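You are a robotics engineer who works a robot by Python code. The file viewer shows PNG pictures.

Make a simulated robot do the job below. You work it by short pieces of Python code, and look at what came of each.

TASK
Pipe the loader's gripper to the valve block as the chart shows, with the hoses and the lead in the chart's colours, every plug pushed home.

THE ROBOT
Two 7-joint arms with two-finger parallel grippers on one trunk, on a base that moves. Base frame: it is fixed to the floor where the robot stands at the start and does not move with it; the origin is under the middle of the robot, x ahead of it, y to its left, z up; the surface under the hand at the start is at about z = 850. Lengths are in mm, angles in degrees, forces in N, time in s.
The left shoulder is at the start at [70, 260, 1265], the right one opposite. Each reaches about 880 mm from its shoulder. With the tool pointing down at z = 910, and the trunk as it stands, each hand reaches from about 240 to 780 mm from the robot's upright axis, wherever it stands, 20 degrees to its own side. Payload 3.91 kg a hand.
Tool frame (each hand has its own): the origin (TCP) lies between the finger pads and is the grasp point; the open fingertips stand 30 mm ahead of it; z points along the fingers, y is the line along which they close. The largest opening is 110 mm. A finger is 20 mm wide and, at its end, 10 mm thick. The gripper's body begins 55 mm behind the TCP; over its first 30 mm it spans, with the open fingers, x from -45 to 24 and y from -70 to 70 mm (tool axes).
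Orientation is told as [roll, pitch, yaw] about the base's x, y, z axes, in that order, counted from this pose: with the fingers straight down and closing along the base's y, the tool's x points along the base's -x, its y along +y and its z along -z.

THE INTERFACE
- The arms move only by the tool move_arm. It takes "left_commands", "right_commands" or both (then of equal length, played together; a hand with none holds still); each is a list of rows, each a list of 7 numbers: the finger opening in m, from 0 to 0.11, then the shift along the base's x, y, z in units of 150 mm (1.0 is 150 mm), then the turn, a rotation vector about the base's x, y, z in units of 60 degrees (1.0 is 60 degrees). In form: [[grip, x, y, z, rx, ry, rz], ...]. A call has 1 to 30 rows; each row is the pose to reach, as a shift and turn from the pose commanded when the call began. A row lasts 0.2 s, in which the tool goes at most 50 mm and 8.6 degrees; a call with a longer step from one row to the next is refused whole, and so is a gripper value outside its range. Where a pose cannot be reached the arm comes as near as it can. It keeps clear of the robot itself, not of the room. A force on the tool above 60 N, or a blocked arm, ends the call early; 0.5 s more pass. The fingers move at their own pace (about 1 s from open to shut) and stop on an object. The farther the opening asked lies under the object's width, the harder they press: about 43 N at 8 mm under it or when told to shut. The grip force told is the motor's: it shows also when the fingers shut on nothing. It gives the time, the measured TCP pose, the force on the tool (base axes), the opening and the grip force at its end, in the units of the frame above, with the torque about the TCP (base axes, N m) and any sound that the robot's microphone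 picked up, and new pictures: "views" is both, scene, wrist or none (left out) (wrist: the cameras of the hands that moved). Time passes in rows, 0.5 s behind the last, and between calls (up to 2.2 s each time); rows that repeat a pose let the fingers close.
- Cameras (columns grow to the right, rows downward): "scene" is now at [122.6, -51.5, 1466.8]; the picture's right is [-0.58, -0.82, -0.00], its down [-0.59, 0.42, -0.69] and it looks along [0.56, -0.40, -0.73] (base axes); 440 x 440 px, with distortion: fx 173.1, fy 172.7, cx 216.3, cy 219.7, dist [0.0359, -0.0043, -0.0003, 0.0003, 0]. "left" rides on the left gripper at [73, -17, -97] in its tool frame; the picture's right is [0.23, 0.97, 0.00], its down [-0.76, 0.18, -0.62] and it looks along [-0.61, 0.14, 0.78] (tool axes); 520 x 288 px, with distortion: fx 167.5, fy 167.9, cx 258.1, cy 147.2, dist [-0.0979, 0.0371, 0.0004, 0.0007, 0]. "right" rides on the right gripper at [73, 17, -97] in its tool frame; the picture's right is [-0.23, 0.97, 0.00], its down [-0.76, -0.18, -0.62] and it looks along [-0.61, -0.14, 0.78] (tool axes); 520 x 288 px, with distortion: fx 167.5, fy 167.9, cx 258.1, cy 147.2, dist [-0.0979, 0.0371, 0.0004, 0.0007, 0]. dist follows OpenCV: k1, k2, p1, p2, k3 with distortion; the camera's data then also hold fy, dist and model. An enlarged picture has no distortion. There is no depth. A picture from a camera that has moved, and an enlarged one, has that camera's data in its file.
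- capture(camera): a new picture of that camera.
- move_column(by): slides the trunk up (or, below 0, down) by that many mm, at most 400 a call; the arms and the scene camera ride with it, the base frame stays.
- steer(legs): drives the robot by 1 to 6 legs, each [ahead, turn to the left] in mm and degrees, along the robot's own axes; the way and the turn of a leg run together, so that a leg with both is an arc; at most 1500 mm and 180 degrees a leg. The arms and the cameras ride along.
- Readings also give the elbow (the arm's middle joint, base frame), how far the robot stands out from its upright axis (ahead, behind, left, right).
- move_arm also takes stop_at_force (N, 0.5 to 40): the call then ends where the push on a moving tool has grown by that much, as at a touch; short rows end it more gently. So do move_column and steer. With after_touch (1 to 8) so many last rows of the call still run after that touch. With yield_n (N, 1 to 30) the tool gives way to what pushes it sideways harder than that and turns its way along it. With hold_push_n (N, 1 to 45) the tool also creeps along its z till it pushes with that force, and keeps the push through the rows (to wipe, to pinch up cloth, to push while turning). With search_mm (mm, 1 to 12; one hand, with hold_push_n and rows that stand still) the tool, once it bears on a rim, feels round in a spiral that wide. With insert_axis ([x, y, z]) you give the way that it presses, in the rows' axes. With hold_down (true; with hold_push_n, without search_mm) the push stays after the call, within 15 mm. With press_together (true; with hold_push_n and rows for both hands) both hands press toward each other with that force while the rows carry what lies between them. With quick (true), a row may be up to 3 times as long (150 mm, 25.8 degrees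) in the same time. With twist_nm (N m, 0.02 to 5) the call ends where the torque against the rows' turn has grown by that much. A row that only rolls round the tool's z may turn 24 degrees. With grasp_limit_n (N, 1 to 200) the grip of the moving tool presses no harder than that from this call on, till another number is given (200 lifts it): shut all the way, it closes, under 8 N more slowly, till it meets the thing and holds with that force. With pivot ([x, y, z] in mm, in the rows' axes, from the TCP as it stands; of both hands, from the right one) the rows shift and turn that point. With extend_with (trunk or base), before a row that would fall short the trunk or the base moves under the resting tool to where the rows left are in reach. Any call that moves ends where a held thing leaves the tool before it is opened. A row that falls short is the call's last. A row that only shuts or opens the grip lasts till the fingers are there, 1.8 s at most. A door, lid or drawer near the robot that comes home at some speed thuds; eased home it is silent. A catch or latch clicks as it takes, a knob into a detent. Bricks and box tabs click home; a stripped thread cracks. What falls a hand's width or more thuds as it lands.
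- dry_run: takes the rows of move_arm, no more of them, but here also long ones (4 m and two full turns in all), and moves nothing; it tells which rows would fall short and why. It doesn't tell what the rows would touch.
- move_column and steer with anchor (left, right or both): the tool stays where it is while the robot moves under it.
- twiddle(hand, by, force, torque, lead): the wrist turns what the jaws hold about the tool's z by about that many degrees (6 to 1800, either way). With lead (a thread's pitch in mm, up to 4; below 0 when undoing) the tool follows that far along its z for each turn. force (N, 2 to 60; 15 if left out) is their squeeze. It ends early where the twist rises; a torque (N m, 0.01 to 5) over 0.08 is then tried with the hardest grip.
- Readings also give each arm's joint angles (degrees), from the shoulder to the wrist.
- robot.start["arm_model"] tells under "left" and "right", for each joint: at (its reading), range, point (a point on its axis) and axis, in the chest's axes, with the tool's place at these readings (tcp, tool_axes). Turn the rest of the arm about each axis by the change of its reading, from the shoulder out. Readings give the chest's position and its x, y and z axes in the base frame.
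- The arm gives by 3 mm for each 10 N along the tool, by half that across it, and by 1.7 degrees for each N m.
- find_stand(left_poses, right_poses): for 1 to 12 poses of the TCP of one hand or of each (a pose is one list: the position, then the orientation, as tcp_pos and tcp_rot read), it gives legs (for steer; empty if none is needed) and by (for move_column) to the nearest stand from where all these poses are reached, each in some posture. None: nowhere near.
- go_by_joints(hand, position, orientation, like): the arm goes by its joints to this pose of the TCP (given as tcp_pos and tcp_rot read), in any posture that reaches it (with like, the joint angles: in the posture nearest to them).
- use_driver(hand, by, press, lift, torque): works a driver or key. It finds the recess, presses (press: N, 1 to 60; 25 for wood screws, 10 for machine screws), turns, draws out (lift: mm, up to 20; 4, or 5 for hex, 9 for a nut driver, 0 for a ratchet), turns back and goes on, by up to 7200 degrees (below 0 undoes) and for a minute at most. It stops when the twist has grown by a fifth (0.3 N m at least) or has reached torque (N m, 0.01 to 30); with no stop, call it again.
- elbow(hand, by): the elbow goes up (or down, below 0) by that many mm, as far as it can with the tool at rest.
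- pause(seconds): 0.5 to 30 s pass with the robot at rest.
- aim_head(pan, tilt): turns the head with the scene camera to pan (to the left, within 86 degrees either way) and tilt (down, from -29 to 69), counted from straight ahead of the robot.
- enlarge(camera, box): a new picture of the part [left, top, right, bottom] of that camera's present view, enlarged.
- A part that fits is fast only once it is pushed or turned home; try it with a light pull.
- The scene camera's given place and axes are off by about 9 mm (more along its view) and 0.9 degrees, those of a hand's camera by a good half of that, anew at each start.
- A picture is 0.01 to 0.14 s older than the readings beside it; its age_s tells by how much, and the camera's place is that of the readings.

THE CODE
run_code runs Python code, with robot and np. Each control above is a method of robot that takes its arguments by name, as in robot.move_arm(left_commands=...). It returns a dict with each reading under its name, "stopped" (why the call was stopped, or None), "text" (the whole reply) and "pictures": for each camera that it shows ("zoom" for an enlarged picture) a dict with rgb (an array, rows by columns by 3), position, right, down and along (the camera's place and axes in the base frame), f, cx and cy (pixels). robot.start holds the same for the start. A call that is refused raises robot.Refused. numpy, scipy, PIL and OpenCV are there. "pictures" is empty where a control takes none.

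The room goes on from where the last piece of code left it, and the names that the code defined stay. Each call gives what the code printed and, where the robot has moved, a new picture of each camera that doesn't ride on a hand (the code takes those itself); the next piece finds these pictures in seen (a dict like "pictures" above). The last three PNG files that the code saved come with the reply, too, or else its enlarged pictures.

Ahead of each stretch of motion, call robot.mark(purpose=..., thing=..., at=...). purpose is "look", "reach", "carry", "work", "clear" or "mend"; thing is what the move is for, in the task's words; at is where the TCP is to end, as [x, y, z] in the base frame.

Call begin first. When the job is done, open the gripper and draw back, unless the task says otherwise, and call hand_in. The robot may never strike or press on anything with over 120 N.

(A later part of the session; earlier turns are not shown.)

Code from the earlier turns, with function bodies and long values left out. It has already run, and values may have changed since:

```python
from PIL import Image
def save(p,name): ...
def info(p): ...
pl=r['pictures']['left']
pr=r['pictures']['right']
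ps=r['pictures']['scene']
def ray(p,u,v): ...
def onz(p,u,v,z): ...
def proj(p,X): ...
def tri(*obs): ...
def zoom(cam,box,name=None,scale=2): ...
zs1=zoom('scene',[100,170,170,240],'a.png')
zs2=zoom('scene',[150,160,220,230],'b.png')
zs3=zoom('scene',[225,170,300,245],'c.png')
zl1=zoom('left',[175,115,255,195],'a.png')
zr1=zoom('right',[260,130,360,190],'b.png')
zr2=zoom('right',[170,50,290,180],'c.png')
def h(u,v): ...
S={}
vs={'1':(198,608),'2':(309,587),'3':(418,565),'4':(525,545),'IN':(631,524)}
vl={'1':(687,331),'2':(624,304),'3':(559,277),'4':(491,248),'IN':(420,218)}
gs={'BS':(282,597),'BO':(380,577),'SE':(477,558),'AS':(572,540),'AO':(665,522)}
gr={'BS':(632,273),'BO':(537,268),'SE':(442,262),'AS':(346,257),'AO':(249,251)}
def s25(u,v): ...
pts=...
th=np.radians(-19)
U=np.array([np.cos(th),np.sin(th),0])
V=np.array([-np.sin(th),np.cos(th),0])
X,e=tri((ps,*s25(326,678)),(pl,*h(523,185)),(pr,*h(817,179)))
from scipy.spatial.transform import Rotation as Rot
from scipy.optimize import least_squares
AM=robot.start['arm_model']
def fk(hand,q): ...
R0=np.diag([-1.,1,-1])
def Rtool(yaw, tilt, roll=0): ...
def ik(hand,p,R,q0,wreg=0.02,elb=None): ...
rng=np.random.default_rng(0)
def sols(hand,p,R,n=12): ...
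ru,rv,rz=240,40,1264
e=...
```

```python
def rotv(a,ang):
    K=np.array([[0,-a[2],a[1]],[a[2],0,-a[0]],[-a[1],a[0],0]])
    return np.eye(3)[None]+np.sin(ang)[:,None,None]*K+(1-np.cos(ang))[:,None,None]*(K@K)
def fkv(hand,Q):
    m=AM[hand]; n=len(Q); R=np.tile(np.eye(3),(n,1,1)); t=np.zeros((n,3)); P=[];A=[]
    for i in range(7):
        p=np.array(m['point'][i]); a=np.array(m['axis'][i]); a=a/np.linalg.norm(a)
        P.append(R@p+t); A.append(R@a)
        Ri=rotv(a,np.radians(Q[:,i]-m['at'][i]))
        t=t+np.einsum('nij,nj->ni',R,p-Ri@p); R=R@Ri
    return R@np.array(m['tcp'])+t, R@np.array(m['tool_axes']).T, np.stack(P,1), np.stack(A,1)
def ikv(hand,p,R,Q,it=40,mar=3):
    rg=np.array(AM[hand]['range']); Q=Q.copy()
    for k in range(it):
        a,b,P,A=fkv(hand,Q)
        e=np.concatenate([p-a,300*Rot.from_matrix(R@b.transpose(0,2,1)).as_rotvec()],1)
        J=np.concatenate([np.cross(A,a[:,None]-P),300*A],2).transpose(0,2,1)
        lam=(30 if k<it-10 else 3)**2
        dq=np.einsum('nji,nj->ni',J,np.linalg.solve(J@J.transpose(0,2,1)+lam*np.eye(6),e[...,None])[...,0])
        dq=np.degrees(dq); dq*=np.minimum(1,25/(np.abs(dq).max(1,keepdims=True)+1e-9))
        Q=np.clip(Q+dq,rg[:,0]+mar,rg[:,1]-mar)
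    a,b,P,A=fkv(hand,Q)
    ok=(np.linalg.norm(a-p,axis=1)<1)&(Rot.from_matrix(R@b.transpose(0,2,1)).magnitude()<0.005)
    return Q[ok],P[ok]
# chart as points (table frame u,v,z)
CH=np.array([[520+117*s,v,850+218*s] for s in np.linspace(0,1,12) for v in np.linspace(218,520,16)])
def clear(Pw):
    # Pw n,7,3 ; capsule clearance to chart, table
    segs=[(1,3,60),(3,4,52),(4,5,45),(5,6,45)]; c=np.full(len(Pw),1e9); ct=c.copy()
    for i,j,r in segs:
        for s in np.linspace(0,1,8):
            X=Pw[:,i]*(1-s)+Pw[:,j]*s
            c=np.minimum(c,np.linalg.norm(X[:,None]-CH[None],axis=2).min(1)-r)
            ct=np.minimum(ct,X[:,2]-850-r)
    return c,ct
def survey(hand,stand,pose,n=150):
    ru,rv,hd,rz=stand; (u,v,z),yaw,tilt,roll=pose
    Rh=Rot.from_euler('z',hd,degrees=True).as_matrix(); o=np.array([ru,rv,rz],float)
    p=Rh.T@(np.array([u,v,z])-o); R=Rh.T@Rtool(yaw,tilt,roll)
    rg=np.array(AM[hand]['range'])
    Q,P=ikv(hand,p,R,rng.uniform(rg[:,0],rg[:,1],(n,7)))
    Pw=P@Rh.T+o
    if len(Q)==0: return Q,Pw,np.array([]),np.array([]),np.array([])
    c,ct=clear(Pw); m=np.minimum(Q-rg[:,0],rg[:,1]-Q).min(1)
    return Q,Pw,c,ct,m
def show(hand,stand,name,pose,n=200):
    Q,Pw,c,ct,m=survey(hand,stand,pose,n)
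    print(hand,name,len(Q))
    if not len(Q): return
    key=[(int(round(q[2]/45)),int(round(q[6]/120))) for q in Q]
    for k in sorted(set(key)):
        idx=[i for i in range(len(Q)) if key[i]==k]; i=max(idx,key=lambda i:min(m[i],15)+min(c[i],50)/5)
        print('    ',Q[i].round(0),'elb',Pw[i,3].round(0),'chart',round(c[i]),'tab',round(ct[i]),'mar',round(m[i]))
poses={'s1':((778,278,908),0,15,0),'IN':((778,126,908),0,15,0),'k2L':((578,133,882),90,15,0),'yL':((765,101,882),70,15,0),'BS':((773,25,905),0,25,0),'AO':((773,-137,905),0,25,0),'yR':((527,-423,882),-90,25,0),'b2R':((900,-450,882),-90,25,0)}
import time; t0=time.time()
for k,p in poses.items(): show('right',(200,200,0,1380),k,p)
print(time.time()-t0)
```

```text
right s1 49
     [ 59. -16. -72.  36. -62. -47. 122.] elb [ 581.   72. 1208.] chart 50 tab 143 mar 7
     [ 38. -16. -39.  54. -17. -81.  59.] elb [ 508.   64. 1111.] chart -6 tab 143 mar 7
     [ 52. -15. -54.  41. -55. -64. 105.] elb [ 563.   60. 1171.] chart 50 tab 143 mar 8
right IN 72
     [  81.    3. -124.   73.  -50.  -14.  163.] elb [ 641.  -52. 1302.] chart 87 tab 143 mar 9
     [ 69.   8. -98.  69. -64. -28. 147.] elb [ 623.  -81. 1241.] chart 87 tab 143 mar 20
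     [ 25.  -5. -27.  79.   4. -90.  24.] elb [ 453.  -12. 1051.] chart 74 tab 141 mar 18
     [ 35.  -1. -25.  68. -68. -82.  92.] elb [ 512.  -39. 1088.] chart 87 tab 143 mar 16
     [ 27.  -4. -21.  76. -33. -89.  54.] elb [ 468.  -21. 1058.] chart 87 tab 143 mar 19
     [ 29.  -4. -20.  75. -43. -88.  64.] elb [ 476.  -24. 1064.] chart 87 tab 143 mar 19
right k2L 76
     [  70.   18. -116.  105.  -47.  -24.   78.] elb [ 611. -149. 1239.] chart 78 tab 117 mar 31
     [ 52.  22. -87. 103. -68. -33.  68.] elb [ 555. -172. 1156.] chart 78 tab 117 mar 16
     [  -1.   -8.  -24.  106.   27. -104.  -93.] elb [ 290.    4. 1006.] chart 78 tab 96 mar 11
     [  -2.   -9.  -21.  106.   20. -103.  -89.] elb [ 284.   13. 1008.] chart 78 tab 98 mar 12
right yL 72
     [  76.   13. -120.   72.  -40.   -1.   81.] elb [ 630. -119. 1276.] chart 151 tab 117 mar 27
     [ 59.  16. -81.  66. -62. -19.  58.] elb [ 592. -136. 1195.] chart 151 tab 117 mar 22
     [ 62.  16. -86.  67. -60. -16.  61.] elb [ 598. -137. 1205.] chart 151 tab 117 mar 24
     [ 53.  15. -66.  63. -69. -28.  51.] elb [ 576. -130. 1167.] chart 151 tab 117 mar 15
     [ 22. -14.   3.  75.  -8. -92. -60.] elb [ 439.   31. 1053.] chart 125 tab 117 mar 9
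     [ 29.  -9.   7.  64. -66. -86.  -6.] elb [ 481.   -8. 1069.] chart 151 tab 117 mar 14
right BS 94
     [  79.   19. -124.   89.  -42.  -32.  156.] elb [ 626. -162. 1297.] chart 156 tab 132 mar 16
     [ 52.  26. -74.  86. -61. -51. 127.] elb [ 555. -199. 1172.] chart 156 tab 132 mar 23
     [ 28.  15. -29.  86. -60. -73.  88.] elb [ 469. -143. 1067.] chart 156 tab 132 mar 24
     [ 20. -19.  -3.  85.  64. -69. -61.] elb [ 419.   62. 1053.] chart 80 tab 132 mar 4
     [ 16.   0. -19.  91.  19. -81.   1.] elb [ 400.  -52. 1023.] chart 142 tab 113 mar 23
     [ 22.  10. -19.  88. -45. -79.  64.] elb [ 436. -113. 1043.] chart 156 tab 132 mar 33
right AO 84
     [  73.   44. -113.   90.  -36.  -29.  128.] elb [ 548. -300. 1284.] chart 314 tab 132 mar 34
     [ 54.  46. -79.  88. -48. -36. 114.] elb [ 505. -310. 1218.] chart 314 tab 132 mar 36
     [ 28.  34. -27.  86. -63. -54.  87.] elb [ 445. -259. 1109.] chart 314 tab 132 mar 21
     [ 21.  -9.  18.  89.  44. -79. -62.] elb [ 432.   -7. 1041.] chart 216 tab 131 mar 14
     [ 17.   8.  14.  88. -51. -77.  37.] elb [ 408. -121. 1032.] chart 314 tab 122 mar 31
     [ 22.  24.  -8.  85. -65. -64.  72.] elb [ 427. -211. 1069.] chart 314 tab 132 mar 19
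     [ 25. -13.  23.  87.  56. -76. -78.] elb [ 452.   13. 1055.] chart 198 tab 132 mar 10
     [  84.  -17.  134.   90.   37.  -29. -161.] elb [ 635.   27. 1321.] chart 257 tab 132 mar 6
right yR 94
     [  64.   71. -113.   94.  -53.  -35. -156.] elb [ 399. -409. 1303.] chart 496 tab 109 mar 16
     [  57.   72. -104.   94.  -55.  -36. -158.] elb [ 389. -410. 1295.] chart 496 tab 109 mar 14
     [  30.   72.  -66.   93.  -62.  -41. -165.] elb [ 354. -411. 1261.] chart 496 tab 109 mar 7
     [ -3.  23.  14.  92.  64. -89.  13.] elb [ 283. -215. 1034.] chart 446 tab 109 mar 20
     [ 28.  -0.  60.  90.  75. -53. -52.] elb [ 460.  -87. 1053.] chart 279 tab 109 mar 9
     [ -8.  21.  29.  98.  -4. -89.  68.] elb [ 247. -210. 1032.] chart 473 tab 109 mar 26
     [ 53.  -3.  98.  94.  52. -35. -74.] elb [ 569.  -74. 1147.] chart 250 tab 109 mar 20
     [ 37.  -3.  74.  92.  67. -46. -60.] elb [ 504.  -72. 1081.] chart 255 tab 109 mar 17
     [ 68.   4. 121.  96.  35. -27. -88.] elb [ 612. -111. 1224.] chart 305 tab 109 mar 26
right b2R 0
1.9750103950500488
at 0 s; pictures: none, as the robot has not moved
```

```python
poses['b2L']=((900,150,882),90,10,0)
for st in [(220,76,19,1340)]:
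    for k,p in poses.items(): show('right',st,k,p)
    for k in ['s1','IN','k2L','yL','b2L']: show('left',st,k,poses[k])
```

```text
right s1 73
     [  89.  -18. -140.   60.  -49.    7. -165.] elb [ 661.   95. 1307.] chart 49 tab 143 mar 5
     [ 68.  -9. -82.  47. -76. -38. 158.] elb [ 666.   48. 1203.] chart 50 tab 143 mar 8
     [ 36. -12. -36.  67.  -4. -94.  60.] elb [ 562.   18. 1057.] chart -1 tab 143 mar 11
     [ 48. -11. -35.  50. -70. -82. 123.] elb [ 618.   33. 1115.] chart 50 tab 143 mar 12
right IN 61
     [  94.    4. -139.   92.  -45.  -12. -163.] elb [ 731.  -26. 1342.] chart 87 tab 143 mar 8
     [  21.    1.  -25.   95.   -3. -103.   46.] elb [523. -87. 997.] chart 87 tab 87 mar 12
     [  21.   -0.  -22.   94.  -10. -103.   50.] elb [519. -82. 997.] chart 87 tab 87 mar 12
     [  21.   -4.  -12.   93.  -33. -104.   64.] elb [512. -61. 998.] chart 87 tab 88 mar 11
right k2L 66
     [  81.   11. -128.  117.  -41.  -32.  113.] elb [ 735.  -72. 1263.] chart 78 tab 117 mar 19
     [  18.   12.  -68.  114.   81. -112.  -78.] elb [ 510. -152.  987.] chart 78 tab 77 mar 3
     [  64.   19. -102.  115.  -65.  -36.  106.] elb [ 711. -132. 1173.] chart 78 tab 117 mar 19
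     [  -2.   -1.  -34.  117.   27. -106.  -63.] elb [ 375. -118.  962.] chart 78 tab 52 mar 9
     [  -5.   -7.  -24.  117.   10. -105.  -57.] elb [345. -94. 965.] chart 78 tab 55 mar 10
     [  -7.  -10.  -20.  117.    1. -105.  -54.] elb [332. -79. 969.] chart 78 tab 59 mar 10
right yL 80
     [  78.   26. -114.   93.  -46.  -16.  102.] elb [ 740. -168. 1255.] chart 151 tab 117 mar 33
     [ 66.  29. -92.  91. -60. -23.  93.] elb [ 720. -191. 1199.] chart 151 tab 117 mar 24
     [  23.    0.  -29.   88.   77. -107.  -97.] elb [ 531.  -78. 1003.] chart 83 tab 93 mar 7
     [ 52.  27. -66.  88. -75. -34.  84.] elb [ 685. -193. 1132.] chart 151 tab 117 mar 9
     [  15.   -8.   -9.   95.   25. -101.  -66.] elb [474. -53. 987.] chart 118 tab 77 mar 14
     [  15.  -10.   -4.   96.   13. -101.  -58.] elb [466. -46. 987.] chart 128 tab 77 mar 13
     [  19.  -19.   23.   93.  -52. -103.  -19.] elb [ 470.    6. 1007.] chart 151 tab 97 mar 4
right BS 53
     [  91.   18. -138.  108.  -51.  -36. -163.] elb [ 749. -117. 1323.] chart 156 tab 132 mar 9
     [ 12.  15. -27. 110.   8. -96.  39.] elb [ 495. -195.  985.] chart 156 tab 75 mar 19
     [ 10.  10. -15. 109. -20. -96.  54.] elb [ 477. -169.  976.] chart 156 tab 66 mar 19
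     [ 12.  -2.   4. 106. -66. -99.  78.] elb [ 472. -104.  977.] chart 156 tab 67 mar 16
right AO 94
     [  78.   55. -118.  116.  -48.  -46.  160.] elb [ 685. -350. 1276.] chart 314 tab 132 mar 12
     [ 59.  58. -90. 115. -60. -49. 155.] elb [ 654. -372. 1225.] chart 314 tab 132 mar 17
     [  6.  24. -23. 114.  80. -97. -33.] elb [ 482. -263.  996.] chart 261 tab 86 mar 4
     [ 41.  56. -63. 114. -72. -52. 150.] elb [ 622. -378. 1174.] chart 314 tab 132 mar 12
     [  3.  19. -13. 115.  63. -95. -27.] elb [ 454. -240.  982.] chart 269 tab 72 mar 20
     [  4.  -6.  30. 117. -31. -93.  18.] elb [ 413. -109.  965.] chart 299 tab 55 mar 17
     [  88.  -17.  135.  116.   38.  -44. -158.] elb [ 690.   55. 1305.] chart 233 tab 132 mar 6
right yR 106
     [  64.   85. -128.  124.  -56.  -49. -124.] elb [ 532. -488. 1299.] chart 467 tab 109 mar 19
     [  42.   86. -103.  124.  -58.  -49. -124.] elb [ 523. -492. 1294.] chart 467 tab 109 mar 20
     [   0.   86.  -59.  123.  -62.  -49. -125.] elb [ 508. -497. 1286.] chart 467 tab 109 mar 21
     [ -41.   73.   -1.  123.  -81.  -52. -129.] elb [ 439. -505. 1234.] chart 467 tab 109 mar 3
     [-40.  23.  21. 124.  46. -99.  58.] elb [ 235. -360. 1057.] chart 467 tab 109 mar 16
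     [-37.  16.  29. 124.  31. -98.  62.] elb [ 225. -325. 1038.] chart 467 tab 109 mar 17
     [ 46.   1. 107. 123.  72. -51. -93.] elb [ 634.  -97. 1071.] chart 255 tab 109 mar 12
     [  -4.   -6.   82.  123.  -60. -100.   85.] elb [ 349. -147.  961.] chart 357 tab 51 mar 15
     [ 67.  14. 131. 124.  41. -47. -99.] elb [ 714. -149. 1179.] chart 331 tab 109 mar 16
right b2R 105
     [  76.   47. -133.   40.  -55.    8. -155.] elb [ 703. -308. 1252.] chart 448 tab 109 mar 14
     [  69.   48. -109.   33.  -63.   -5. -169.] elb [ 694. -314. 1233.] chart 448 tab 109 mar 3
     [ 46.  49. -30.  32. -64. -56. 154.] elb [ 655. -341. 1180.] chart 452 tab 109 mar 18
     [ 37.  29.  14.  42.  52. -76.  30.] elb [ 640. -252. 1094.] chart 397 tab 109 mar 32
     [ 29.  40.  10.  49. -35. -83. 114.] elb [ 607. -329. 1105.] chart 443 tab 109 mar 32
     [ 56.  24.  60.  28.  67. -27. -11.] elb [ 700. -220. 1166.] chart 384 tab 109 mar 17
     [ 63.  23.  89.  34.  62.  -2. -31.] elb [ 713. -213. 1190.] chart 384 tab 109 mar 22
     [ 79.  25. 135.  51.  26.  24. -75.] elb [ 735. -209. 1255.] chart 401 tab 109 mar 12
     [ 73.  22. 118.  46.  43.  17. -58.] elb [ 729. -202. 1227.] chart 388 tab 109 mar 29
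right b2L 121
     [  77.    3. -117.   33.  -54.   20.   59.] elb [ 714.  -20. 1238.] chart 207 tab 120 mar 26
     [  78.    3. -124.   37.  -48.   24.   65.] elb [ 717.  -23. 1247.] chart 206 tab 120 mar 23
     [  75.    2. -111.   28.  -58.   17.   52.] elb [ 709.  -14. 1230.] chart 206 tab 120 mar 25
     [ 64.   2. -35.  15. -64. -45.   5.] elb [ 700.  -27. 1195.] chart 222 tab 120 mar 13
     [ 43.  -8.   4.  50.  -6. -89. -63.] elb [ 616.   -7. 1086.] chart 148 tab 120 mar 15
     [ 45.  -5.   5.  44. -33. -86. -38.] elb [ 635.  -24. 1097.] chart 175 tab 120 mar 18
     [  64.  -17.   42.   19.   63.  -51. -138.] elb [ 664.   47. 1196.] chart 142 tab 120 mar 6
     [ 79. -13. 136.  34.  53.  21. 164.] elb [ 693.   33. 1249.] chart 202 tab 120 mar 8
left s1 61
     [  82.   -2. -116.   67.  -54.  -10.  142.] elb [ 565.  429. 1272.] chart 50 tab 143 mar 21
     [ 72.   1. -93.  63. -66. -24. 128.] elb [ 548.  441. 1219.] chart 50 tab 143 mar 18
     [ 30. -12. -26.  74.   6. -91.   4.] elb [ 426.  322. 1035.] chart -34 tab 125 mar 11
     [ 60.   1. -67.  59. -75. -44. 113.] elb [ 526.  432. 1163.] chart 37 tab 143 mar 9
     [ 36. -10. -18.  66. -58. -88.  59.] elb [ 457.  351. 1060.] chart -34 tab 143 mar 13
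     [ 41.  -9. -22.  62. -69. -83.  74.] elb [ 473.  367. 1076.] chart -30 tab 143 mar 14
left IN 31
     [ 63. -19. -77.  43. -69. -41. 119.] elb [ 547.  303. 1189.] chart 51 tab 143 mar 4
     [ 59. -19. -67.  43. -69. -51. 111.] elb [ 539.  303. 1171.] chart 37 tab 143 mar 4
left k2L 0
left yL 0
left b2L 0
at 0 s; pictures: none, as the robot has not moved
```

```python
def best(hand,st,pose,n=100):
    Q,Pw,c,ct,m=survey(hand,st,pose,n)
    if not len(Q): return -99,None
    sc=np.minimum(np.minimum(m,c/2.5),ct/3); sc[(np.abs(Q[:,2])>75)|(Q[:,5]>-35)]=-50
    i=sc.argmax(); return sc[i],Q[i]
for d,turn in [(170,0),(200,0),(230,0),(200,10),(230,10),(230,-8)]:
    hd=19+turn; b=np.radians(19+turn/2)
    for rz in (1330,1380,1420):
        st=(d*np.cos(b),d*np.sin(b),hd,rz)
        print(d,turn,rz,{k:int(best('right',st,p)[0]) for k,p in poses.items()})
```

```text
170 0 1330 {'s1': 9, 'IN': 16, 'k2L': 8, 'yL': 14, 'BS': 21, 'AO': 20, 'yR': 10, 'b2R': 27, 'b2L': -99}
170 0 1380 {'s1': 7, 'IN': 22, 'k2L': 14, 'yL': 17, 'BS': 31, 'AO': 33, 'yR': 19, 'b2R': -99, 'b2L': -99}
170 0 1420 {'s1': -99, 'IN': 26, 'k2L': 15, 'yL': 26, 'BS': 39, 'AO': 42, 'yR': 26, 'b2R': -99, 'b2L': -99}
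200 0 1330 {'s1': 11, 'IN': 13, 'k2L': 7, 'yL': 10, 'BS': 19, 'AO': 19, 'yR': 13, 'b2R': 35, 'b2L': 19}
200 0 1380 {'s1': 11, 'IN': 22, 'k2L': 15, 'yL': 13, 'BS': 28, 'AO': 29, 'yR': 21, 'b2R': 26, 'b2L': -99}
200 0 1420 {'s1': 9, 'IN': 27, 'k2L': 15, 'yL': 22, 'BS': 35, 'AO': 40, 'yR': 28, 'b2R': -99, 'b2L': -99}
230 0 1330 {'s1': 11, 'IN': 10, 'k2L': 7, 'yL': 12, 'BS': 17, 'AO': 18, 'yR': 19, 'b2R': 34, 'b2L': 23}
230 0 1380 {'s1': 13, 'IN': 19, 'k2L': 16, 'yL': 14, 'BS': 26, 'AO': 25, 'yR': 27, 'b2R': 36, 'b2L': 19}
230 0 1420 {'s1': 13, 'IN': 26, 'k2L': 15, 'yL': 22, 'BS': 35, 'AO': 38, 'yR': 34, 'b2R': 22, 'b2L': 8}
200 10 1330 {'s1': 10, 'IN': 9, 'k2L': 6, 'yL': 10, 'BS': 18, 'AO': 23, 'yR': 22, 'b2R': 36, 'b2L': 27}
200 10 1380 {'s1': 16, 'IN': 18, 'k2L': 15, 'yL': 18, 'BS': 27, 'AO': 34, 'yR': 30, 'b2R': 33, 'b2L': 30}
200 10 1420 {'s1': 19, 'IN': 25, 'k2L': 20, 'yL': 18, 'BS': 36, 'AO': 40, 'yR': 33, 'b2R': -99, 'b2L': 27}
230 10 1330 {'s1': 10, 'IN': 7, 'k2L': 7, 'yL': 9, 'BS': 17, 'AO': 22, 'yR': 21, 'b2R': 33, 'b2L': 18}
230 10 1380 {'s1': 19, 'IN': 16, 'k2L': 16, 'yL': 16, 'BS': 26, 'AO': 30, 'yR': 29, 'b2R': 36, 'b2L': 28}
230 10 1420 {'s1': 19, 'IN': 23, 'k2L': 18, 'yL': 22, 'BS': 34, 'AO': 36, 'yR': 29, 'b2R': 30, 'b2L': 32}
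230 -8 1330 {'s1': -99, 'IN': 14, 'k2L': 8, 'yL': 12, 'BS': 19, 'AO': 19, 'yR': 11, 'b2R': 35, 'b2L': 9}
230 -8 1380 {'s1': -99, 'IN': 17, 'k2L': 16, 'yL': 12, 'BS': 28, 'AO': 30, 'yR': 20, 'b2R': 33, 'b2L': -99}
230 -8 1420 {'s1': -99, 'IN': 22, 'k2L': 12, 'yL': 22, 'BS': 38, 'AO': 41, 'yR': 26, 'b2R': -99, 'b2L': -99}
at 0 s; pictures: none, as the robot has not moved
```

```python
robot.mark(purpose='reach',thing='hoses and lead on the table',at=[665,-307,1385])
r=robot.move_column(by=135); print(r['stopped'])
r=robot.steer(legs=[[230,10]]); print(r['text'])
last=r
```

```text
None
time_s: 4.6
left_tcp_pos: [674.5, 96.1, 1411.4]
left_tcp_rot: [0.1, 0.2, 9.8]
left_wrist_force: [0.5, 0.1, 0.0]
left_moment: [-0.02, 0.01, -0.02]
left_opening: 110.3
left_gripper_force: 0.0
left_joint angles: [147.5, -3.5, -122.1, 92.9, -49.0, 55.6, -169.4]
left_elbow: [469.7, 274.2, 1706.0]
right_tcp_pos: [658.8, -305.0, 1387.7]
right_tcp_rot: [-0.1, 0.1, 9.6]
right_wrist_force: [0.9, 0.3, 0.9]
right_moment: [0.03, -0.01, -0.02]
right_opening: 110.1
right_gripper_force: 0.1
right_joint angles: [-9.3, 138.1, 26.3, 123.9, -66.5, 43.7, 149.2]
right_elbow: [451.0, -454.0, 1678.4]
trunk travel left (down, up): [-907.0, 33.0]
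robot x, y, heading: [226.5, 19.5, 9.5]
stands out: [506.0, 284.0, 324.0, 585.0]
chest position: [225.4, 17.8, 1397.0]
chest axes: [[0.9858, 0.168, -0.0008], [-0.168, 0.9858, 0.0002], [0.0008, -0.0001, 1.0]]
head pan, tilt: [-35.2, 46.6]
at 5 s; pictures: scene
```

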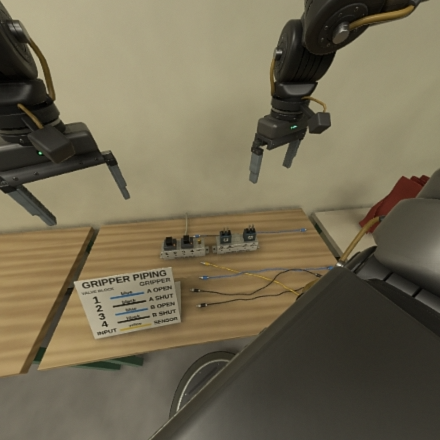

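```python
def cap(cam,name=None,scale=2,rot=False):
    p=robot.capture(camera=cam)['pictures'][cam]
    if name:
        im=Image.fromarray(p['rgb']); im=im.resize((im.width*scale,im.height*scale),Image.LANCZOS)
        if rot: im=im.rotate(180)
        im.save(name)
    return p
pl2=cap('left','a.png'); pr2=cap('right','b.png'); ps2=cap('scene')
zs4=zoom('scene',[150,200,270,320],'c.png')
print(info(pl2)); print(info(pr2)); print(info(ps2))
```

```text
{'position': [606.2, 67.5, 1508.5], 'right': [-0.3892, 0.9211, 0.0011], 'down': [0.7218, 0.3043, 0.6216], 'along': [0.5723, 0.2427, -0.7834], 'f': 167.5, 'cx': 258.1, 'cy': 147.2, 'fy': 167.9, 'dist': [-0.0979, 0.0371, 0.0004, 0.0007, 0.0], 'model': 'radial', 'age_s': 0.043}
{'position': [584.8, -300.7, 1485.8], 'right': [0.0622, 0.998, 0.0005], 'down': [0.7814, -0.049, 0.6222], 'along': [0.6209, -0.0383, -0.7829], 'f': 167.5, 'cx': 258.1, 'cy': 147.2, 'fy': 167.9, 'dist': [-0.0979, 0.0371, 0.0004, 0.0007, 0.0], 'model': 'radial', 'age_s': 0.016}
{'position': [354.5, -11.2, 1598.8], 'right': [-0.4315, -0.9021, 0.0003], 'down': [-0.6563, 0.3137, -0.6862], 'along': [0.6189, -0.2963, -0.7274], 'f': 173.1, 'cx': 216.3, 'cy': 219.7, 'fy': 172.7, 'dist': [0.0359, -0.0043, -0.0003, 0.0003, 0.0], 'model': 'radial', 'age_s': 0.022}
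at 5 s; pictures: a.png, b.png, c.png
```

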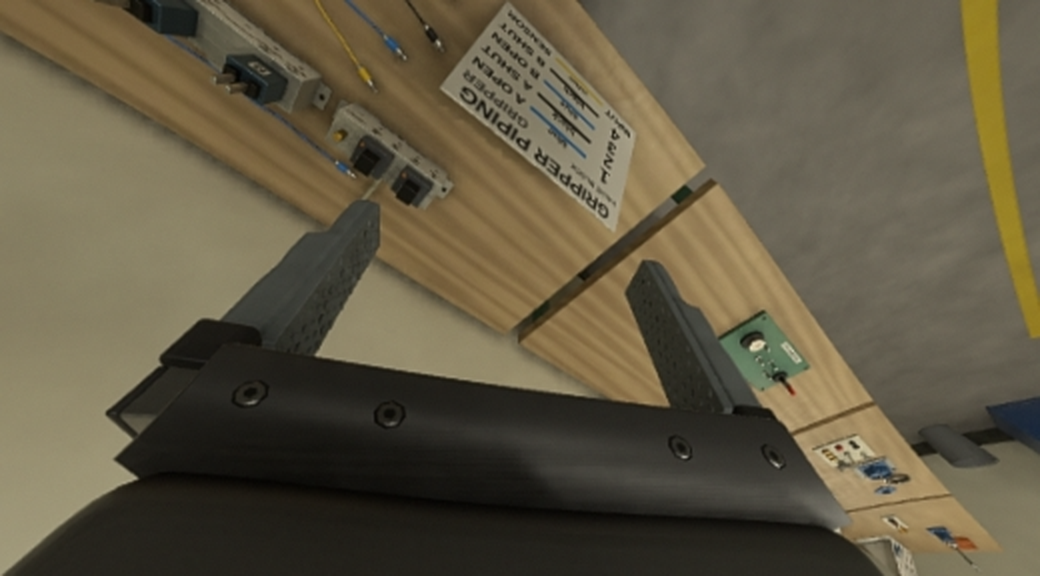

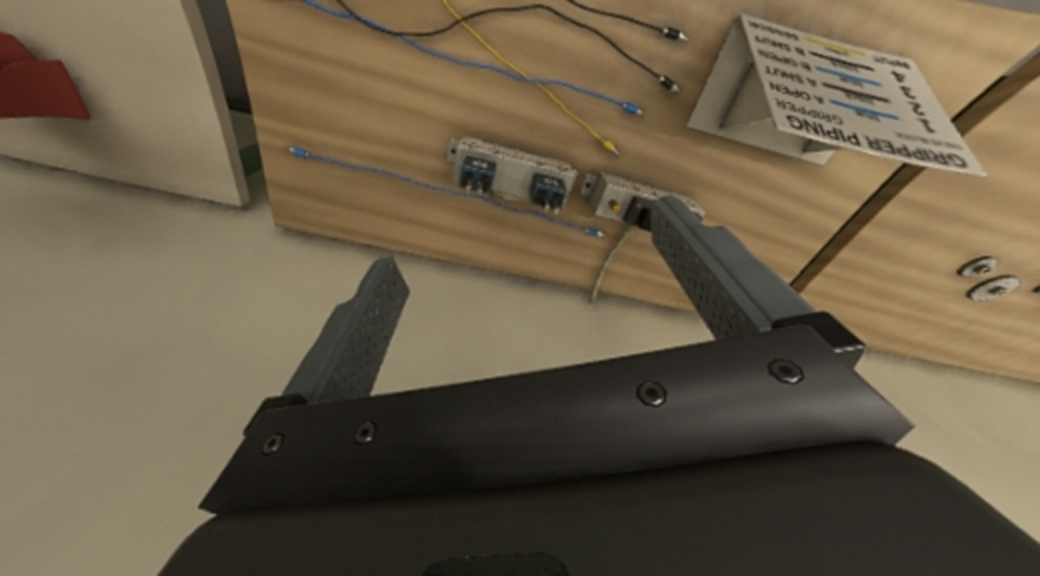

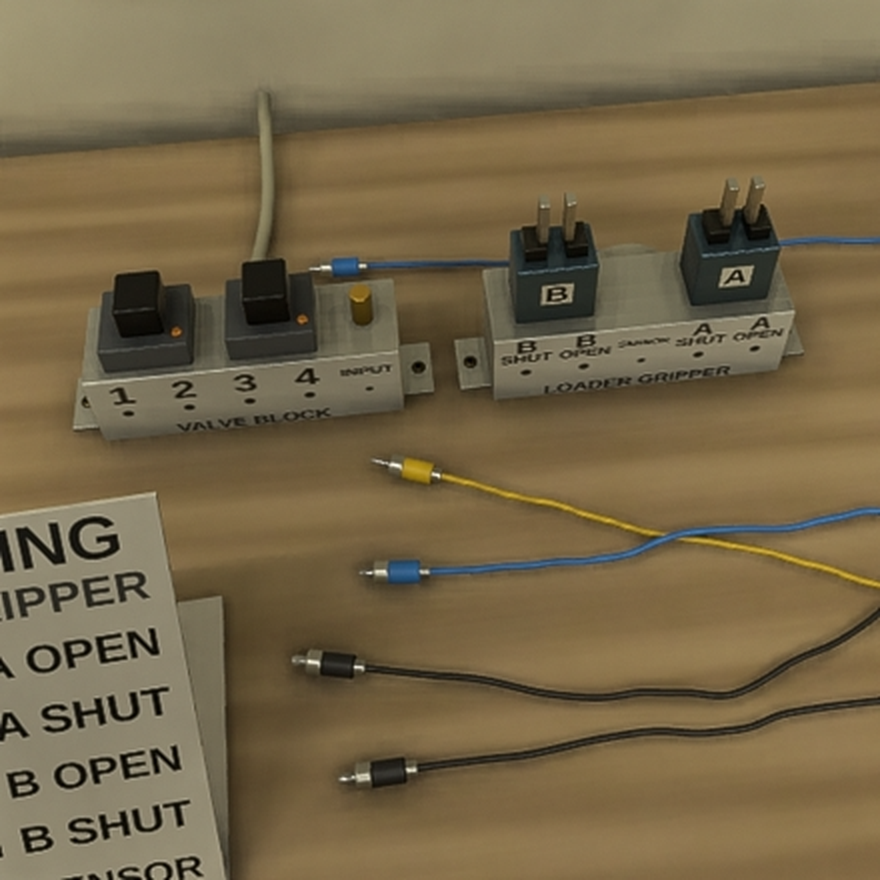

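```python
zr3=zoom('right',[215,50,345,125],'a.png')
zl2=zoom('left',[140,5,240,110],'b.png')
zr4=zoom('right',[290,0,400,75],'c.png')
```

```text
at 5 s; pictures: a.png, b.png, c.png
```

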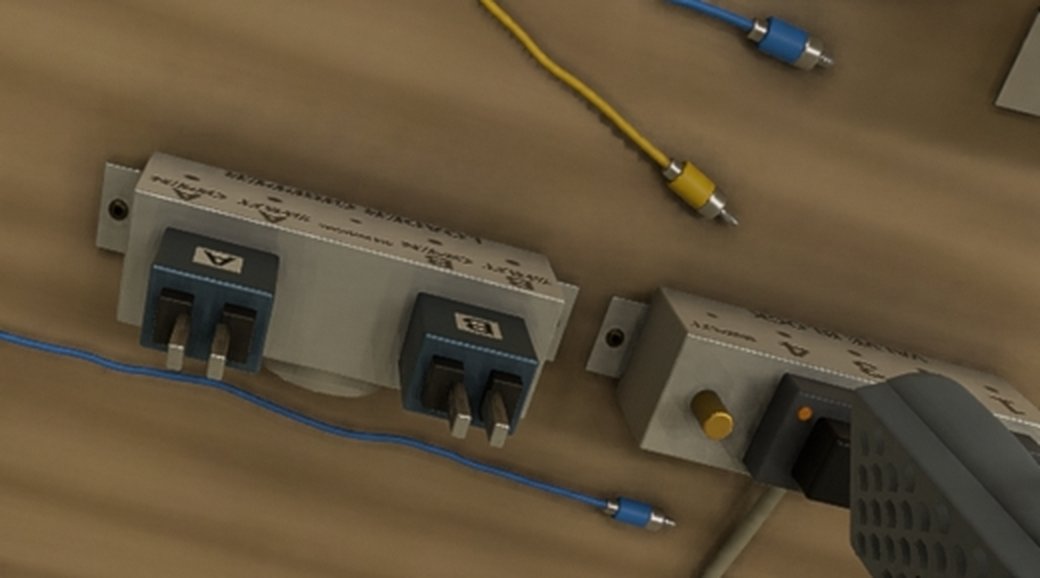

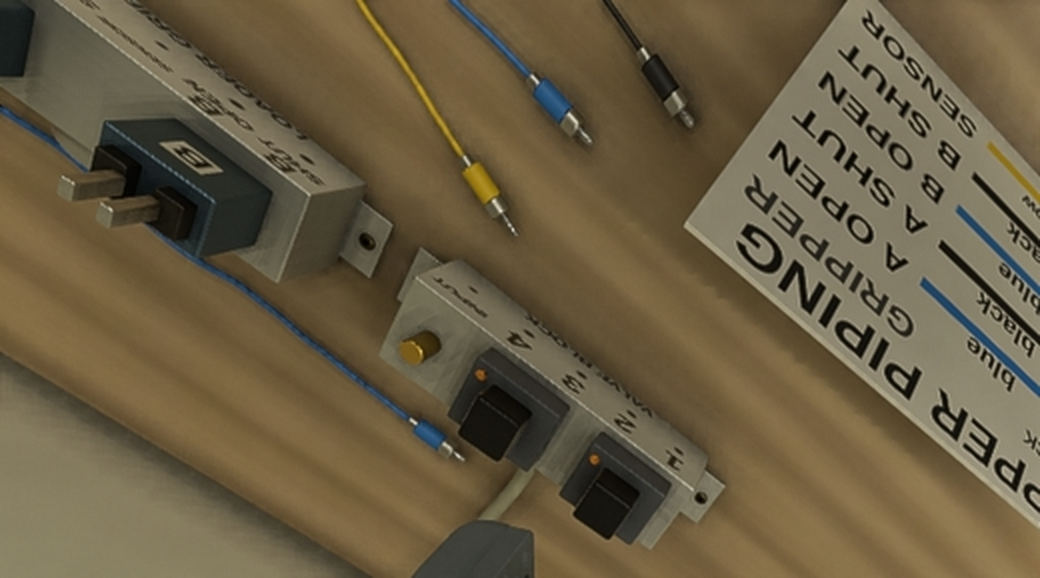

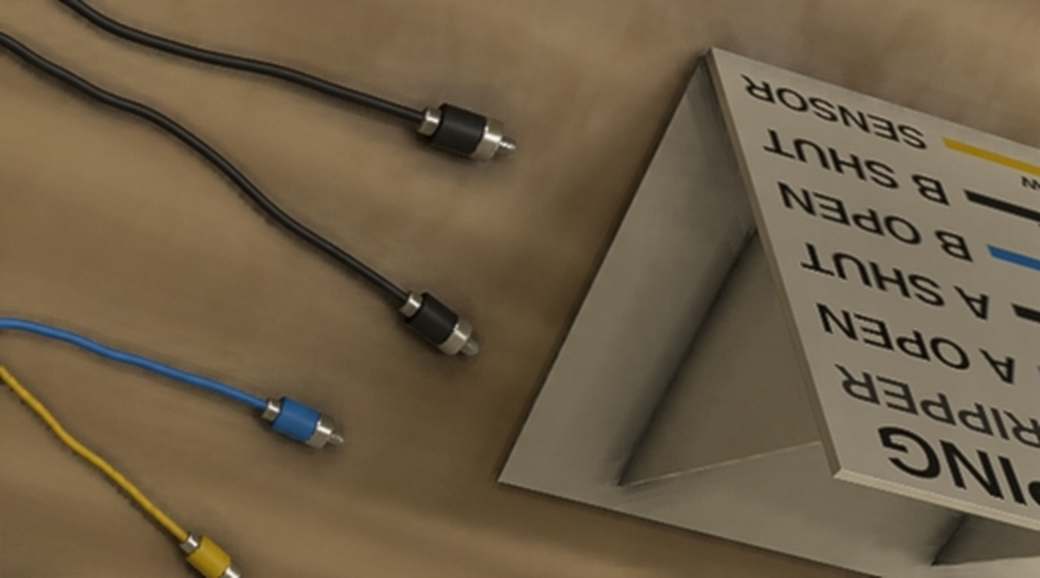

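```python
zs5=zoom('scene',[155,215,220,280],'a.png')
zs6=zoom('scene',[205,210,270,275],'b.png')
zr5=zoom('right',[125,50,245,120],'c.png')
zs7=zoom('scene',[270,200,340,285])
```

```text
at 5 s; pictures: a.png, b.png, c.png
```

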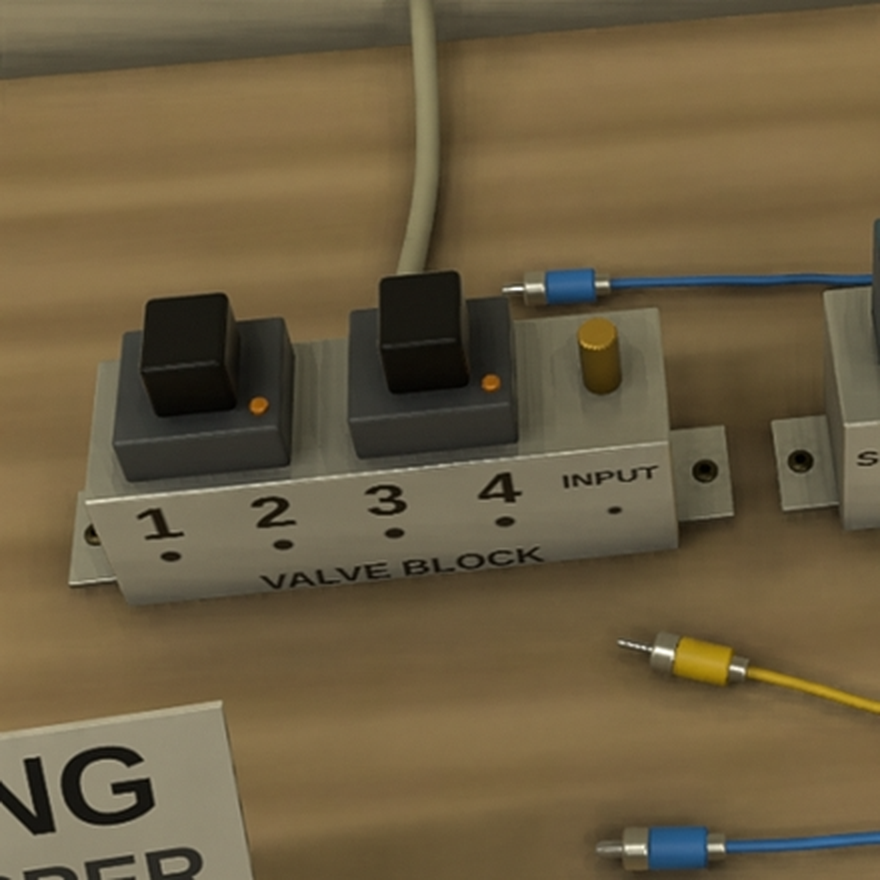

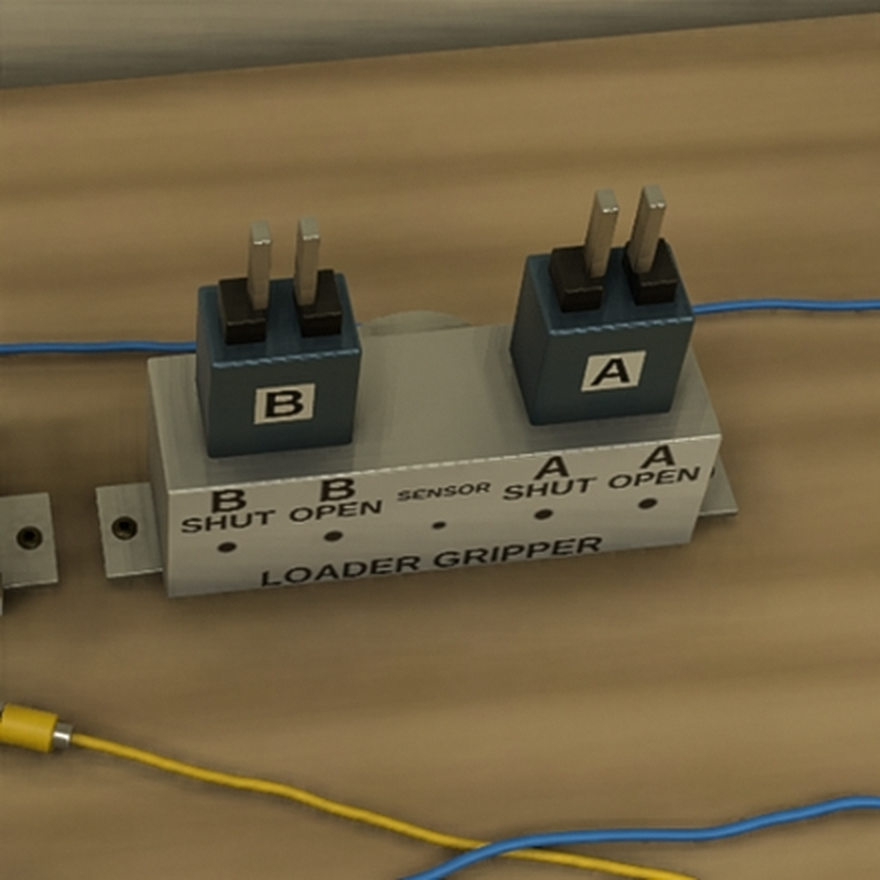

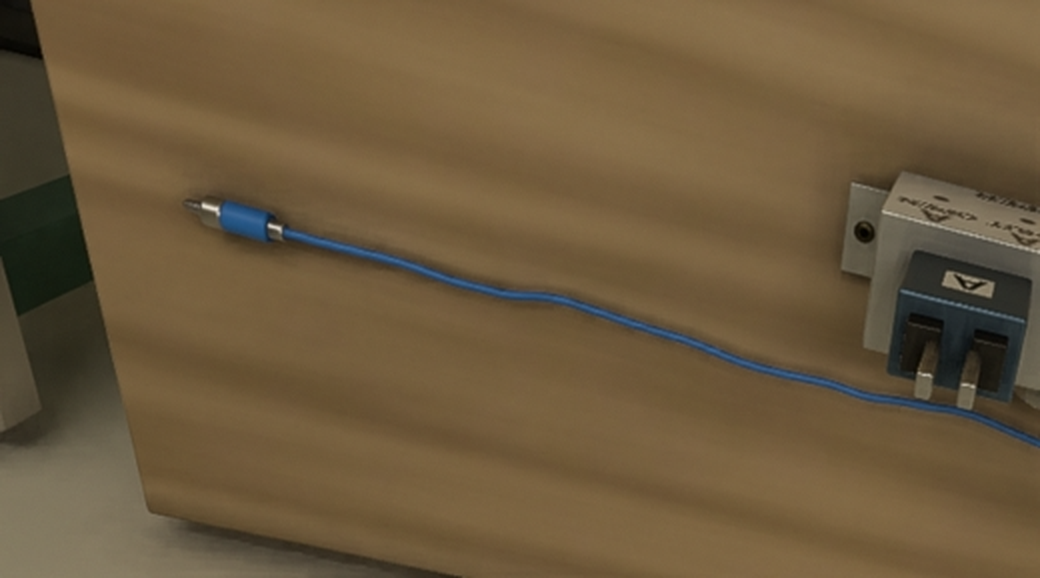

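```python
OBS=[]  # (pic, cam, posekey, name, u, v, sigma_px)
def add(p,cam,key,d,sig=1.0,half=True):
    for k,(u,v) in d.items():
        if half: u,v=h(u,v)
        OBS.append((p,cam,key,k,u,v,sig))
add(zs1,'scene','s0',{**vs,'VBbr':(706,568),'VBtr':(662,440),'VBtrb':(658,345),'scrV':(733,505),'scrG':(822,488),'brass':(580,346),'led1':(249,434),'led2':(477,393),'yLt':(646,641),'yL':(724,644),'yLe':(766,648),'bLt':(622,797),'bL':(696,785),'bLe':(744,777)})
add(zs2,'scene','s0',{**gs,'Gbr':(718,567),'Gtr':(711,437),'Gtl':(209,533),'scrV':(112,630),'scrG':(202,613),'scrG2':(729,510),'Atr':(659,316),'prongA':(596,193),'prongB':(234,252)})
add(zs3,'scene','s0',{'yRt':(745,736),'yR':(668,742),'yRe':(627,746),'bRt':(625,457),'bR':(572,466),'bRe':(535,473),'b2R':(303,172),'b2Re':(273,177),'k1Rt':(515,562),'k1R':(448,550),'k1Re':(410,543),'k2Rt':(692,600),'k2R':(631,606),'k2Re':(592,611)})
add(zl1,'left','l0',{**vl,'VBbr':(399,169),'VBtr':(360,250),'VBtrb':(326,322),'scrV':(355,198),'scrG':(289,171),'brass':(364,340),'led1':(592,406),'led2':(447,349),'yLt':(464,141),'yL':(417,101),'yLe':(391,79),'bLt':(541,43)})
add(zr1,'right','r0',{**gr,'IN':(881,287),'VBbr':(802,238),'VBtr':(871,352),'Gbr':(189,202),'Gtr':(207,317),'Gtl':(715,342),'scrV':(748,291),'scrG2':(149,258),'Atr':(261,453)})
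add(zr2,'right','r0',{'yRt':(311,71),'yR':(362,84),'yRe':(388,92),'bRt':(305,290),'bR':(340,292),'bRe':(363,293),'b2R':(410,514),'b2Re':(427,515),'k1Rt':(401,242),'k1R':(436,262),'k1Re':(456,274),'k2Rt':(304,179),'k2R':(345,186),'k2Re':(370,191)})
add(zr3,'right','r1',{'AO':(191,177),'AS':(274,199),'SE':(355,221),'BO':(435,242),'BS':(513,263),'IN':(711,315),'4':(784,334),'3':(855,353),'1':(991,389),'Gbr':(153,152),'Gtr':(135,189),'Gtl':(564,300),'VBbr':(661,287),'VBtr':(689,334),'VBtrb':(641,448),'scrV':(616,337),'scrG2':(118,209),'brass':(718,426),'led2':(804,413),'Atr':(153,265),'prongA':(174,367),'prongB':(497,442),'yLt':(738,224),'yL':(691,184),'yLe':(668,165),'bLt':(833,64),'bL':(785,41),'bLe':(752,27),'b2Lt':(675,523),'b2L':(633,513),'b2Le':(605,506)})
add(zl2,'left','l1',{'IN':(472,289),'4':(527,333),'3':(582,376),'2':(634,417),'BS':(276,137),'BO':(218,91),'scrG':(367,241),'brass':(412,352),'led1':(594,460),'led2':(480,375),'VBtr':(415,276),'Gtl':(309,194),'prongB':(103,214),'yLt':(517,235),'yL':(481,184),'yLe':(465,157),'bLt':(591,144),'bL':(552,100),'bLe':(530,75),'k1Lt':(692,127),'k1L':(659,77),'k1Le':(641,48),'b2Lt':(464,460),'b2L':(430,435),'b2Le':(411,421),'chTR':(684,226)})
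OBS[:]=[o for o in OBS if not (o[2]=='l1' and o[3] in('BS','BO'))]
add(zr4,'right','r1',{'k2Lt':(516,148),'k2L':(461,130),'k2Le':(422,119),'k1Lt':(477,353),'k1L':(434,320),'k1Le':(406,299),'bLt':(344,441),'bL':(297,421),'bLe':(266,407),'chTR':(836,475),'chBR':(499,481),'chFR':(712,47)})
add(zr5,'right','r1',{'b2Rt':(184,203),'b2R':(246,222),'b2Re':(285,233),'scrG2':(864,231)})
add(zs5,'scene','s1',{'1':(171,556),'2':(283,544),'3':(394,533),'4':(505,521),'IN':(614,510),'VBbr':(678,547),'VBtr':(668,442),'VBtrb':(657,309),'scrV':(705,470),'scrG':(800,461),'brass':(597,333),'led1':(259,405),'led2':(491,382),'yLt':(618,643),'yL':(703,661),'yLe':(747,671),'bLt':(597,849),'bL':(678,848),'bLe':(725,847),'b2Lt':(503,290),'b2L':(570,286),'b2Le':(609,284),'chTR':(221,702)})
add(zs6,'scene','s1',{'BS':(227,547),'BO':(333,536),'SE':(438,525),'AS':(543,514),'AO':(648,503),'Gbr':(692,543),'Gtr':(721,434),'Gtl':(168,491),'scrV':(29,537),'scrG':(124,527),'Atr':(693,318),'prongA':(653,192),'prongB':(260,229)})
add(zs4,'scene','s1',{'k1Lt':(292,660),'k1L':(338,665),'k1Le':(364,667),'k2Lt':(339,778),'k2L':(388,772),'k2Le':(417,769),'chBR':(223,597),'chTR':(156,492)})
add(ps,'scene','s0',{'chFR':s25(326,678),'chBR':s25(326,598)},half=False,sig=0.7)
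CAL={c:np.zeros(6) for c in('scene','left','right')}
def corr(p,x):
    q=dict(p); M=np.stack([p['right'],p['down'],p['along']],1).astype(float)
    u_,_,vt=np.linalg.svd(M); M=u_@vt
    q['position']=np.array(p['position'])+M@x[:3]
    M=M@Rot.from_rotvec(np.radians(x[3:])).as_matrix()
    q['right'],q['down'],q['along']=M.T
    return q
def pj(q,X):
    if q.get('dist') is not None: return proj(q,X)
    X=np.atleast_2d(X)-q['position']; z=X@q['along']
    return np.stack([q['f']*(X@q['right'])/z+q['cx'],q['f']*(X@q['down'])/z+q['cy']],1)
def bundle(extra=None,verbose=True):
    from collections import defaultdict
    by=defaultdict(list)
    for o in OBS: by[o[3]].append(o)
    names=[k for k in by if len(set(o[2] for o in by[k]))>1]
    keys=sorted(set(o[2] for o in OBS)); cams=['scene','left','right']
    X0=np.array([tri(*[(corr(o[0],CAL[o[1]]),o[4],o[5]) for o in by[k]])[0] for k in names])
    groups=defaultdict(list)
    for o in OBS:
        if o[3] in names: groups[id(o[0])].append(o)
    G=[(g[0][0],cams.index(g[0][1]),keys.index(g[0][2]),[names.index(o[3]) for o in g],np.array([[o[4],o[5]] for o in g]),np.array([o[6] for o in g])) for g in groups.values()]
    nk=len(keys)
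    def f(x):
        C=x[:18].reshape(3,6); K=x[18:18+6*nk].reshape(nk,6); X=x[18+6*nk:].reshape(-1,3); e=[]
        for p,ci,ki,idx,uv,sg in G:
            e.append(((pj(corr(p,C[ci]+K[ki]),X[idx])-uv)/sg[:,None]).ravel())
        e.append((C/np.array([[5,5,7,.55,.55,.55],[3,3,4,.33,.33,.33],[3,3,4,.33,.33,.33]])).ravel())
        sk=np.array([[.8,.8,.8,.1,.1,.1] if k in('s0','l0','r0','s1','l1','r1') else [.35,.35,.35,.07,.07,.07] for k in keys])
        e.append((K/sk).ravel())
        if extra: e.append(extra(dict(zip(names,X))))
        return np.concatenate(e)
    s=least_squares(f,np.concatenate([np.concatenate([CAL[c] for c in cams]),np.zeros(6*nk),X0.ravel()]),loss='soft_l1',f_scale=1.5,x_scale='jac',max_nfev=40)
    cov=np.linalg.pinv(s.jac.T@s.jac); sd=np.sqrt(np.diag(cov))
    for i,c in enumerate(cams):
        CAL[c]=s.x[6*i:6*i+6]
        if verbose: print(c,CAL[c].round(2),sd[6*i:6*i+6].round(2))
    if verbose: print('rms',np.sqrt(np.mean(s.fun**2)))
    X=s.x[18+6*nk:].reshape(-1,3)
    return dict(zip(names,X)),dict(zip(names,sd[18+6*nk:].reshape(-1,3)))
SOCK=['1','2','3','4','IN','BS','BO','SE','AS','AO']
PL=['yL','bL','k1L','k2L','b2L','yR','bR','k1R','k2R','b2R']
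def extra(X):
    zs=np.array([X[k][2] for k in SOCK]); zp=np.array([X[k][2] for k in PL if k in X])
    return np.concatenate([(zs-zs.mean())/0.2,(zp-zp.mean())/1.0])
PT,SD=bundle(extra)
for k,X in PT.items(): print(k,X.round(1),'uv',round(X@U,1),round(X@V,1),SD[k].round(1))
```

```text
scene [ -4.02 -10.03  -3.96  -0.41  -0.2   -0.21] [2.72 3.02 2.93 0.19 0.2  0.17]
left [ 1.28 -1.21  3.38 -0.3   0.2  -0.12] [2.39 2.41 3.11 0.21 0.22 0.19]
right [-1.54 -0.68 -1.06  0.1  -0.06  0.63] [2.61 2.46 3.01 0.19 0.18 0.19]
rms 0.3804400119854292
1 [852.6  13.1 886.9] uv 801.9 290.0 [3.5 3.  3.7]
2 [840.6 -23.6 886.8] uv 802.5 251.3 [3.5 2.9 3.7]
3 [828.2 -60.6 886.9] uv 802.9 212.3 [3.4 2.9 3.7]
4 [815.8 -97.9 886.9] uv 803.2 173.1 [3.4 2.9 3.7]
IN [ 803.6 -135.   886.8] uv 803.7 134.0 [3.4 2.9 3.7]
VBbr [ 797.7 -154.7  856.8] uv 804.6 113.4 [3.5 3.  4. ]
VBtr [ 798.  -155.   924.3] uv 805.0 113.2 [3.4 2.9 3.7]
VBtrb [ 854.  -173.8  922.8] uv 864.1 113.7 [3.7 3.  4. ]
scrV [ 821.6 -176.5  860. ] uv 834.3 100.6 [3.6 3.  4. ]
scrG [ 810.8 -210.7  859.4] uv 835.2 64.8 [3.7 3.1 4.1]
brass [ 832.5 -144.3  951.3] uv 834.1 134.6 [3.4 2.9 3.7]
led1 [854.4 -30.3 950.3] uv 817.7 249.5 [3.7 2.9 4. ]
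led2 [ 829.6 -104.5  950.4] uv 818.4 171.3 [3.4 2.9 3.7]
yLt [ 768.2 -120.1  861.1] uv 765.5 136.5 [3.4 2.9 4. ]
yL [ 748.3 -144.3  862.1] uv 754.5 107.2 [3.4 2.9 3.9]
yLe [ 738.9 -156.7  860.6] uv 749.7 92.4 [3.4 2.9 3.9]
bLt [700.8 -85.4 860.4] uv 690.4 147.4 [3.2 2.8 3.9]
bL [ 689.3 -109.5  862.2] uv 687.4 120.9 [3.2 2.8 3.8]
bLe [ 683.1 -124.5  861.4] uv 686.4 104.7 [3.2 2.8 3.9]
BS [ 771.  -233.4  886.9] uv 805.0 30.3 [3.4 3.  3.7]
BO [ 758.9 -270.4  886.9] uv 805.6 -8.6 [3.4 3.1 3.7]
SE [ 746.6 -307.4  886.9] uv 806.0 -47.5 [3.4 3.1 3.7]
AS [ 734.3 -344.3  886.9] uv 806.4 -86.5 [3.4 3.2 3.7]
AO [ 721.9 -381.4  886.9] uv 806.8 -125.6 [3.5 3.3 3.7]
Gbr [ 715.7 -401.8  856.8] uv 807.5 -146.9 [3.6 3.3 4. ]
Gtr [ 715.8 -401.2  925.8] uv 807.4 -146.3 [3.5 3.2 3.7]
Gtl [ 778.4 -213.8  924.2] uv 805.6 51.3 [3.4 2.9 3.7]
scrG2 [ 739.5 -423.   860.5] uv 837.0 -159.2 [3.6 3.4 4. ]
Atr [ 732.3 -390.   979.7] uv 819.4 -130.3 [3.4 3.2 3.6]
prongA [ 757.7 -381.6 1023. ] uv 840.6 -114.1 [3.5 3.2 3.6]
prongB [ 797.  -254.9 1025.1] uv 836.6 18.5 [3.4 2.9 3.5]
yRt [ 345.9 -599.2  860.2] uv 522.1 -454.0 [3.5 4.7 5.3]
yR [ 360.1 -570.9  862.3] uv 526.3 -422.6 [3.3 3.9 3.9]
yRe [ 368.6 -558.2  860.2] uv 530.2 -407.8 [3.5 4.4 5.2]
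bRt [ 479.7 -682.6  859.4] uv 675.8 -489.2 [4.6 6.7 6.8]
bR [ 487.  -656.1  862.4] uv 674.1 -461.8 [3.7 4.4 3.9]
bRe [ 492.2 -638.6  863.7] uv 673.3 -443.6 [4.5 5.9 6.4]
b2R [ 714.3 -707.2  862.4] uv 905.7 -436.1 [4.1 4.7 3.9]
b2Re [ 720.4 -692.1  861.9] uv 906.4 -419.8 [4.2 4.6 4.4]
k1Rt [ 461.9 -594.8  860.5] uv 630.4 -412.0 [4.  5.1 5.8]
k1R [ 481.8 -575.6  862.3] uv 643.0 -387.4 [3.5 4.  3.9]
k1Re [ 494.4 -566.   861.4] uv 651.8 -374.2 [4.1 4.8 5.7]
k2Rt [ 405.  -638.5  860.5] uv 590.8 -471.8 [3.8 5.4 5.8]
k2R [ 416.  -613.3  862.5] uv 593.0 -444.5 [3.5 4.2 3.9]
k2Re [ 422.6 -597.2  864. ] uv 594.0 -427.0 [3.8 5.  5.6]
b2Lt [ 931.4 -136.2  863.4] uv 925.0 174.5 [4.1 3.2 4.6]
b2L [ 922.9 -161.2  862.5] uv 925.1 148.1 [4.  3.2 3.9]
b2Le [ 919.3 -176.3  859.5] uv 926.6 132.6 [4.1 3.2 4.6]
k1Lt [668.7 -30.3 860.5] uv 642.1 189.1 [3.2 2.8 4.3]
k1L [653.7 -53.8 862.4] uv 635.6 162.0 [3.1 2.8 3.9]
k1Le [645.4 -67.2 861.8] uv 632.1 146.5 [3.1 2.8 4.3]
chTR [ 684.1    6.9 1065.6] uv 644.6 229.2 [2.9 2.5 3.4]
k2Lt [595.3 -32.4 862.3] uv 573.4 163.2 [3.1 2.8 4.5]
k2L [587.4 -57.2 862.4] uv 574.1 137.1 [3.  2.8 3.9]
k2Le [582.8 -72.8 858.8] uv 574.8 121.0 [3.1 2.8 4.5]
chBR [724.2  -4.7 856.7] uv 686.3 231.3 [3.4 3.  4.6]
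chFR [568.5  39.7 859.1] uv 524.6 222.7 [3.1 3.2 5.1]
at 5 s; pictures: none, as the robot has not moved
```

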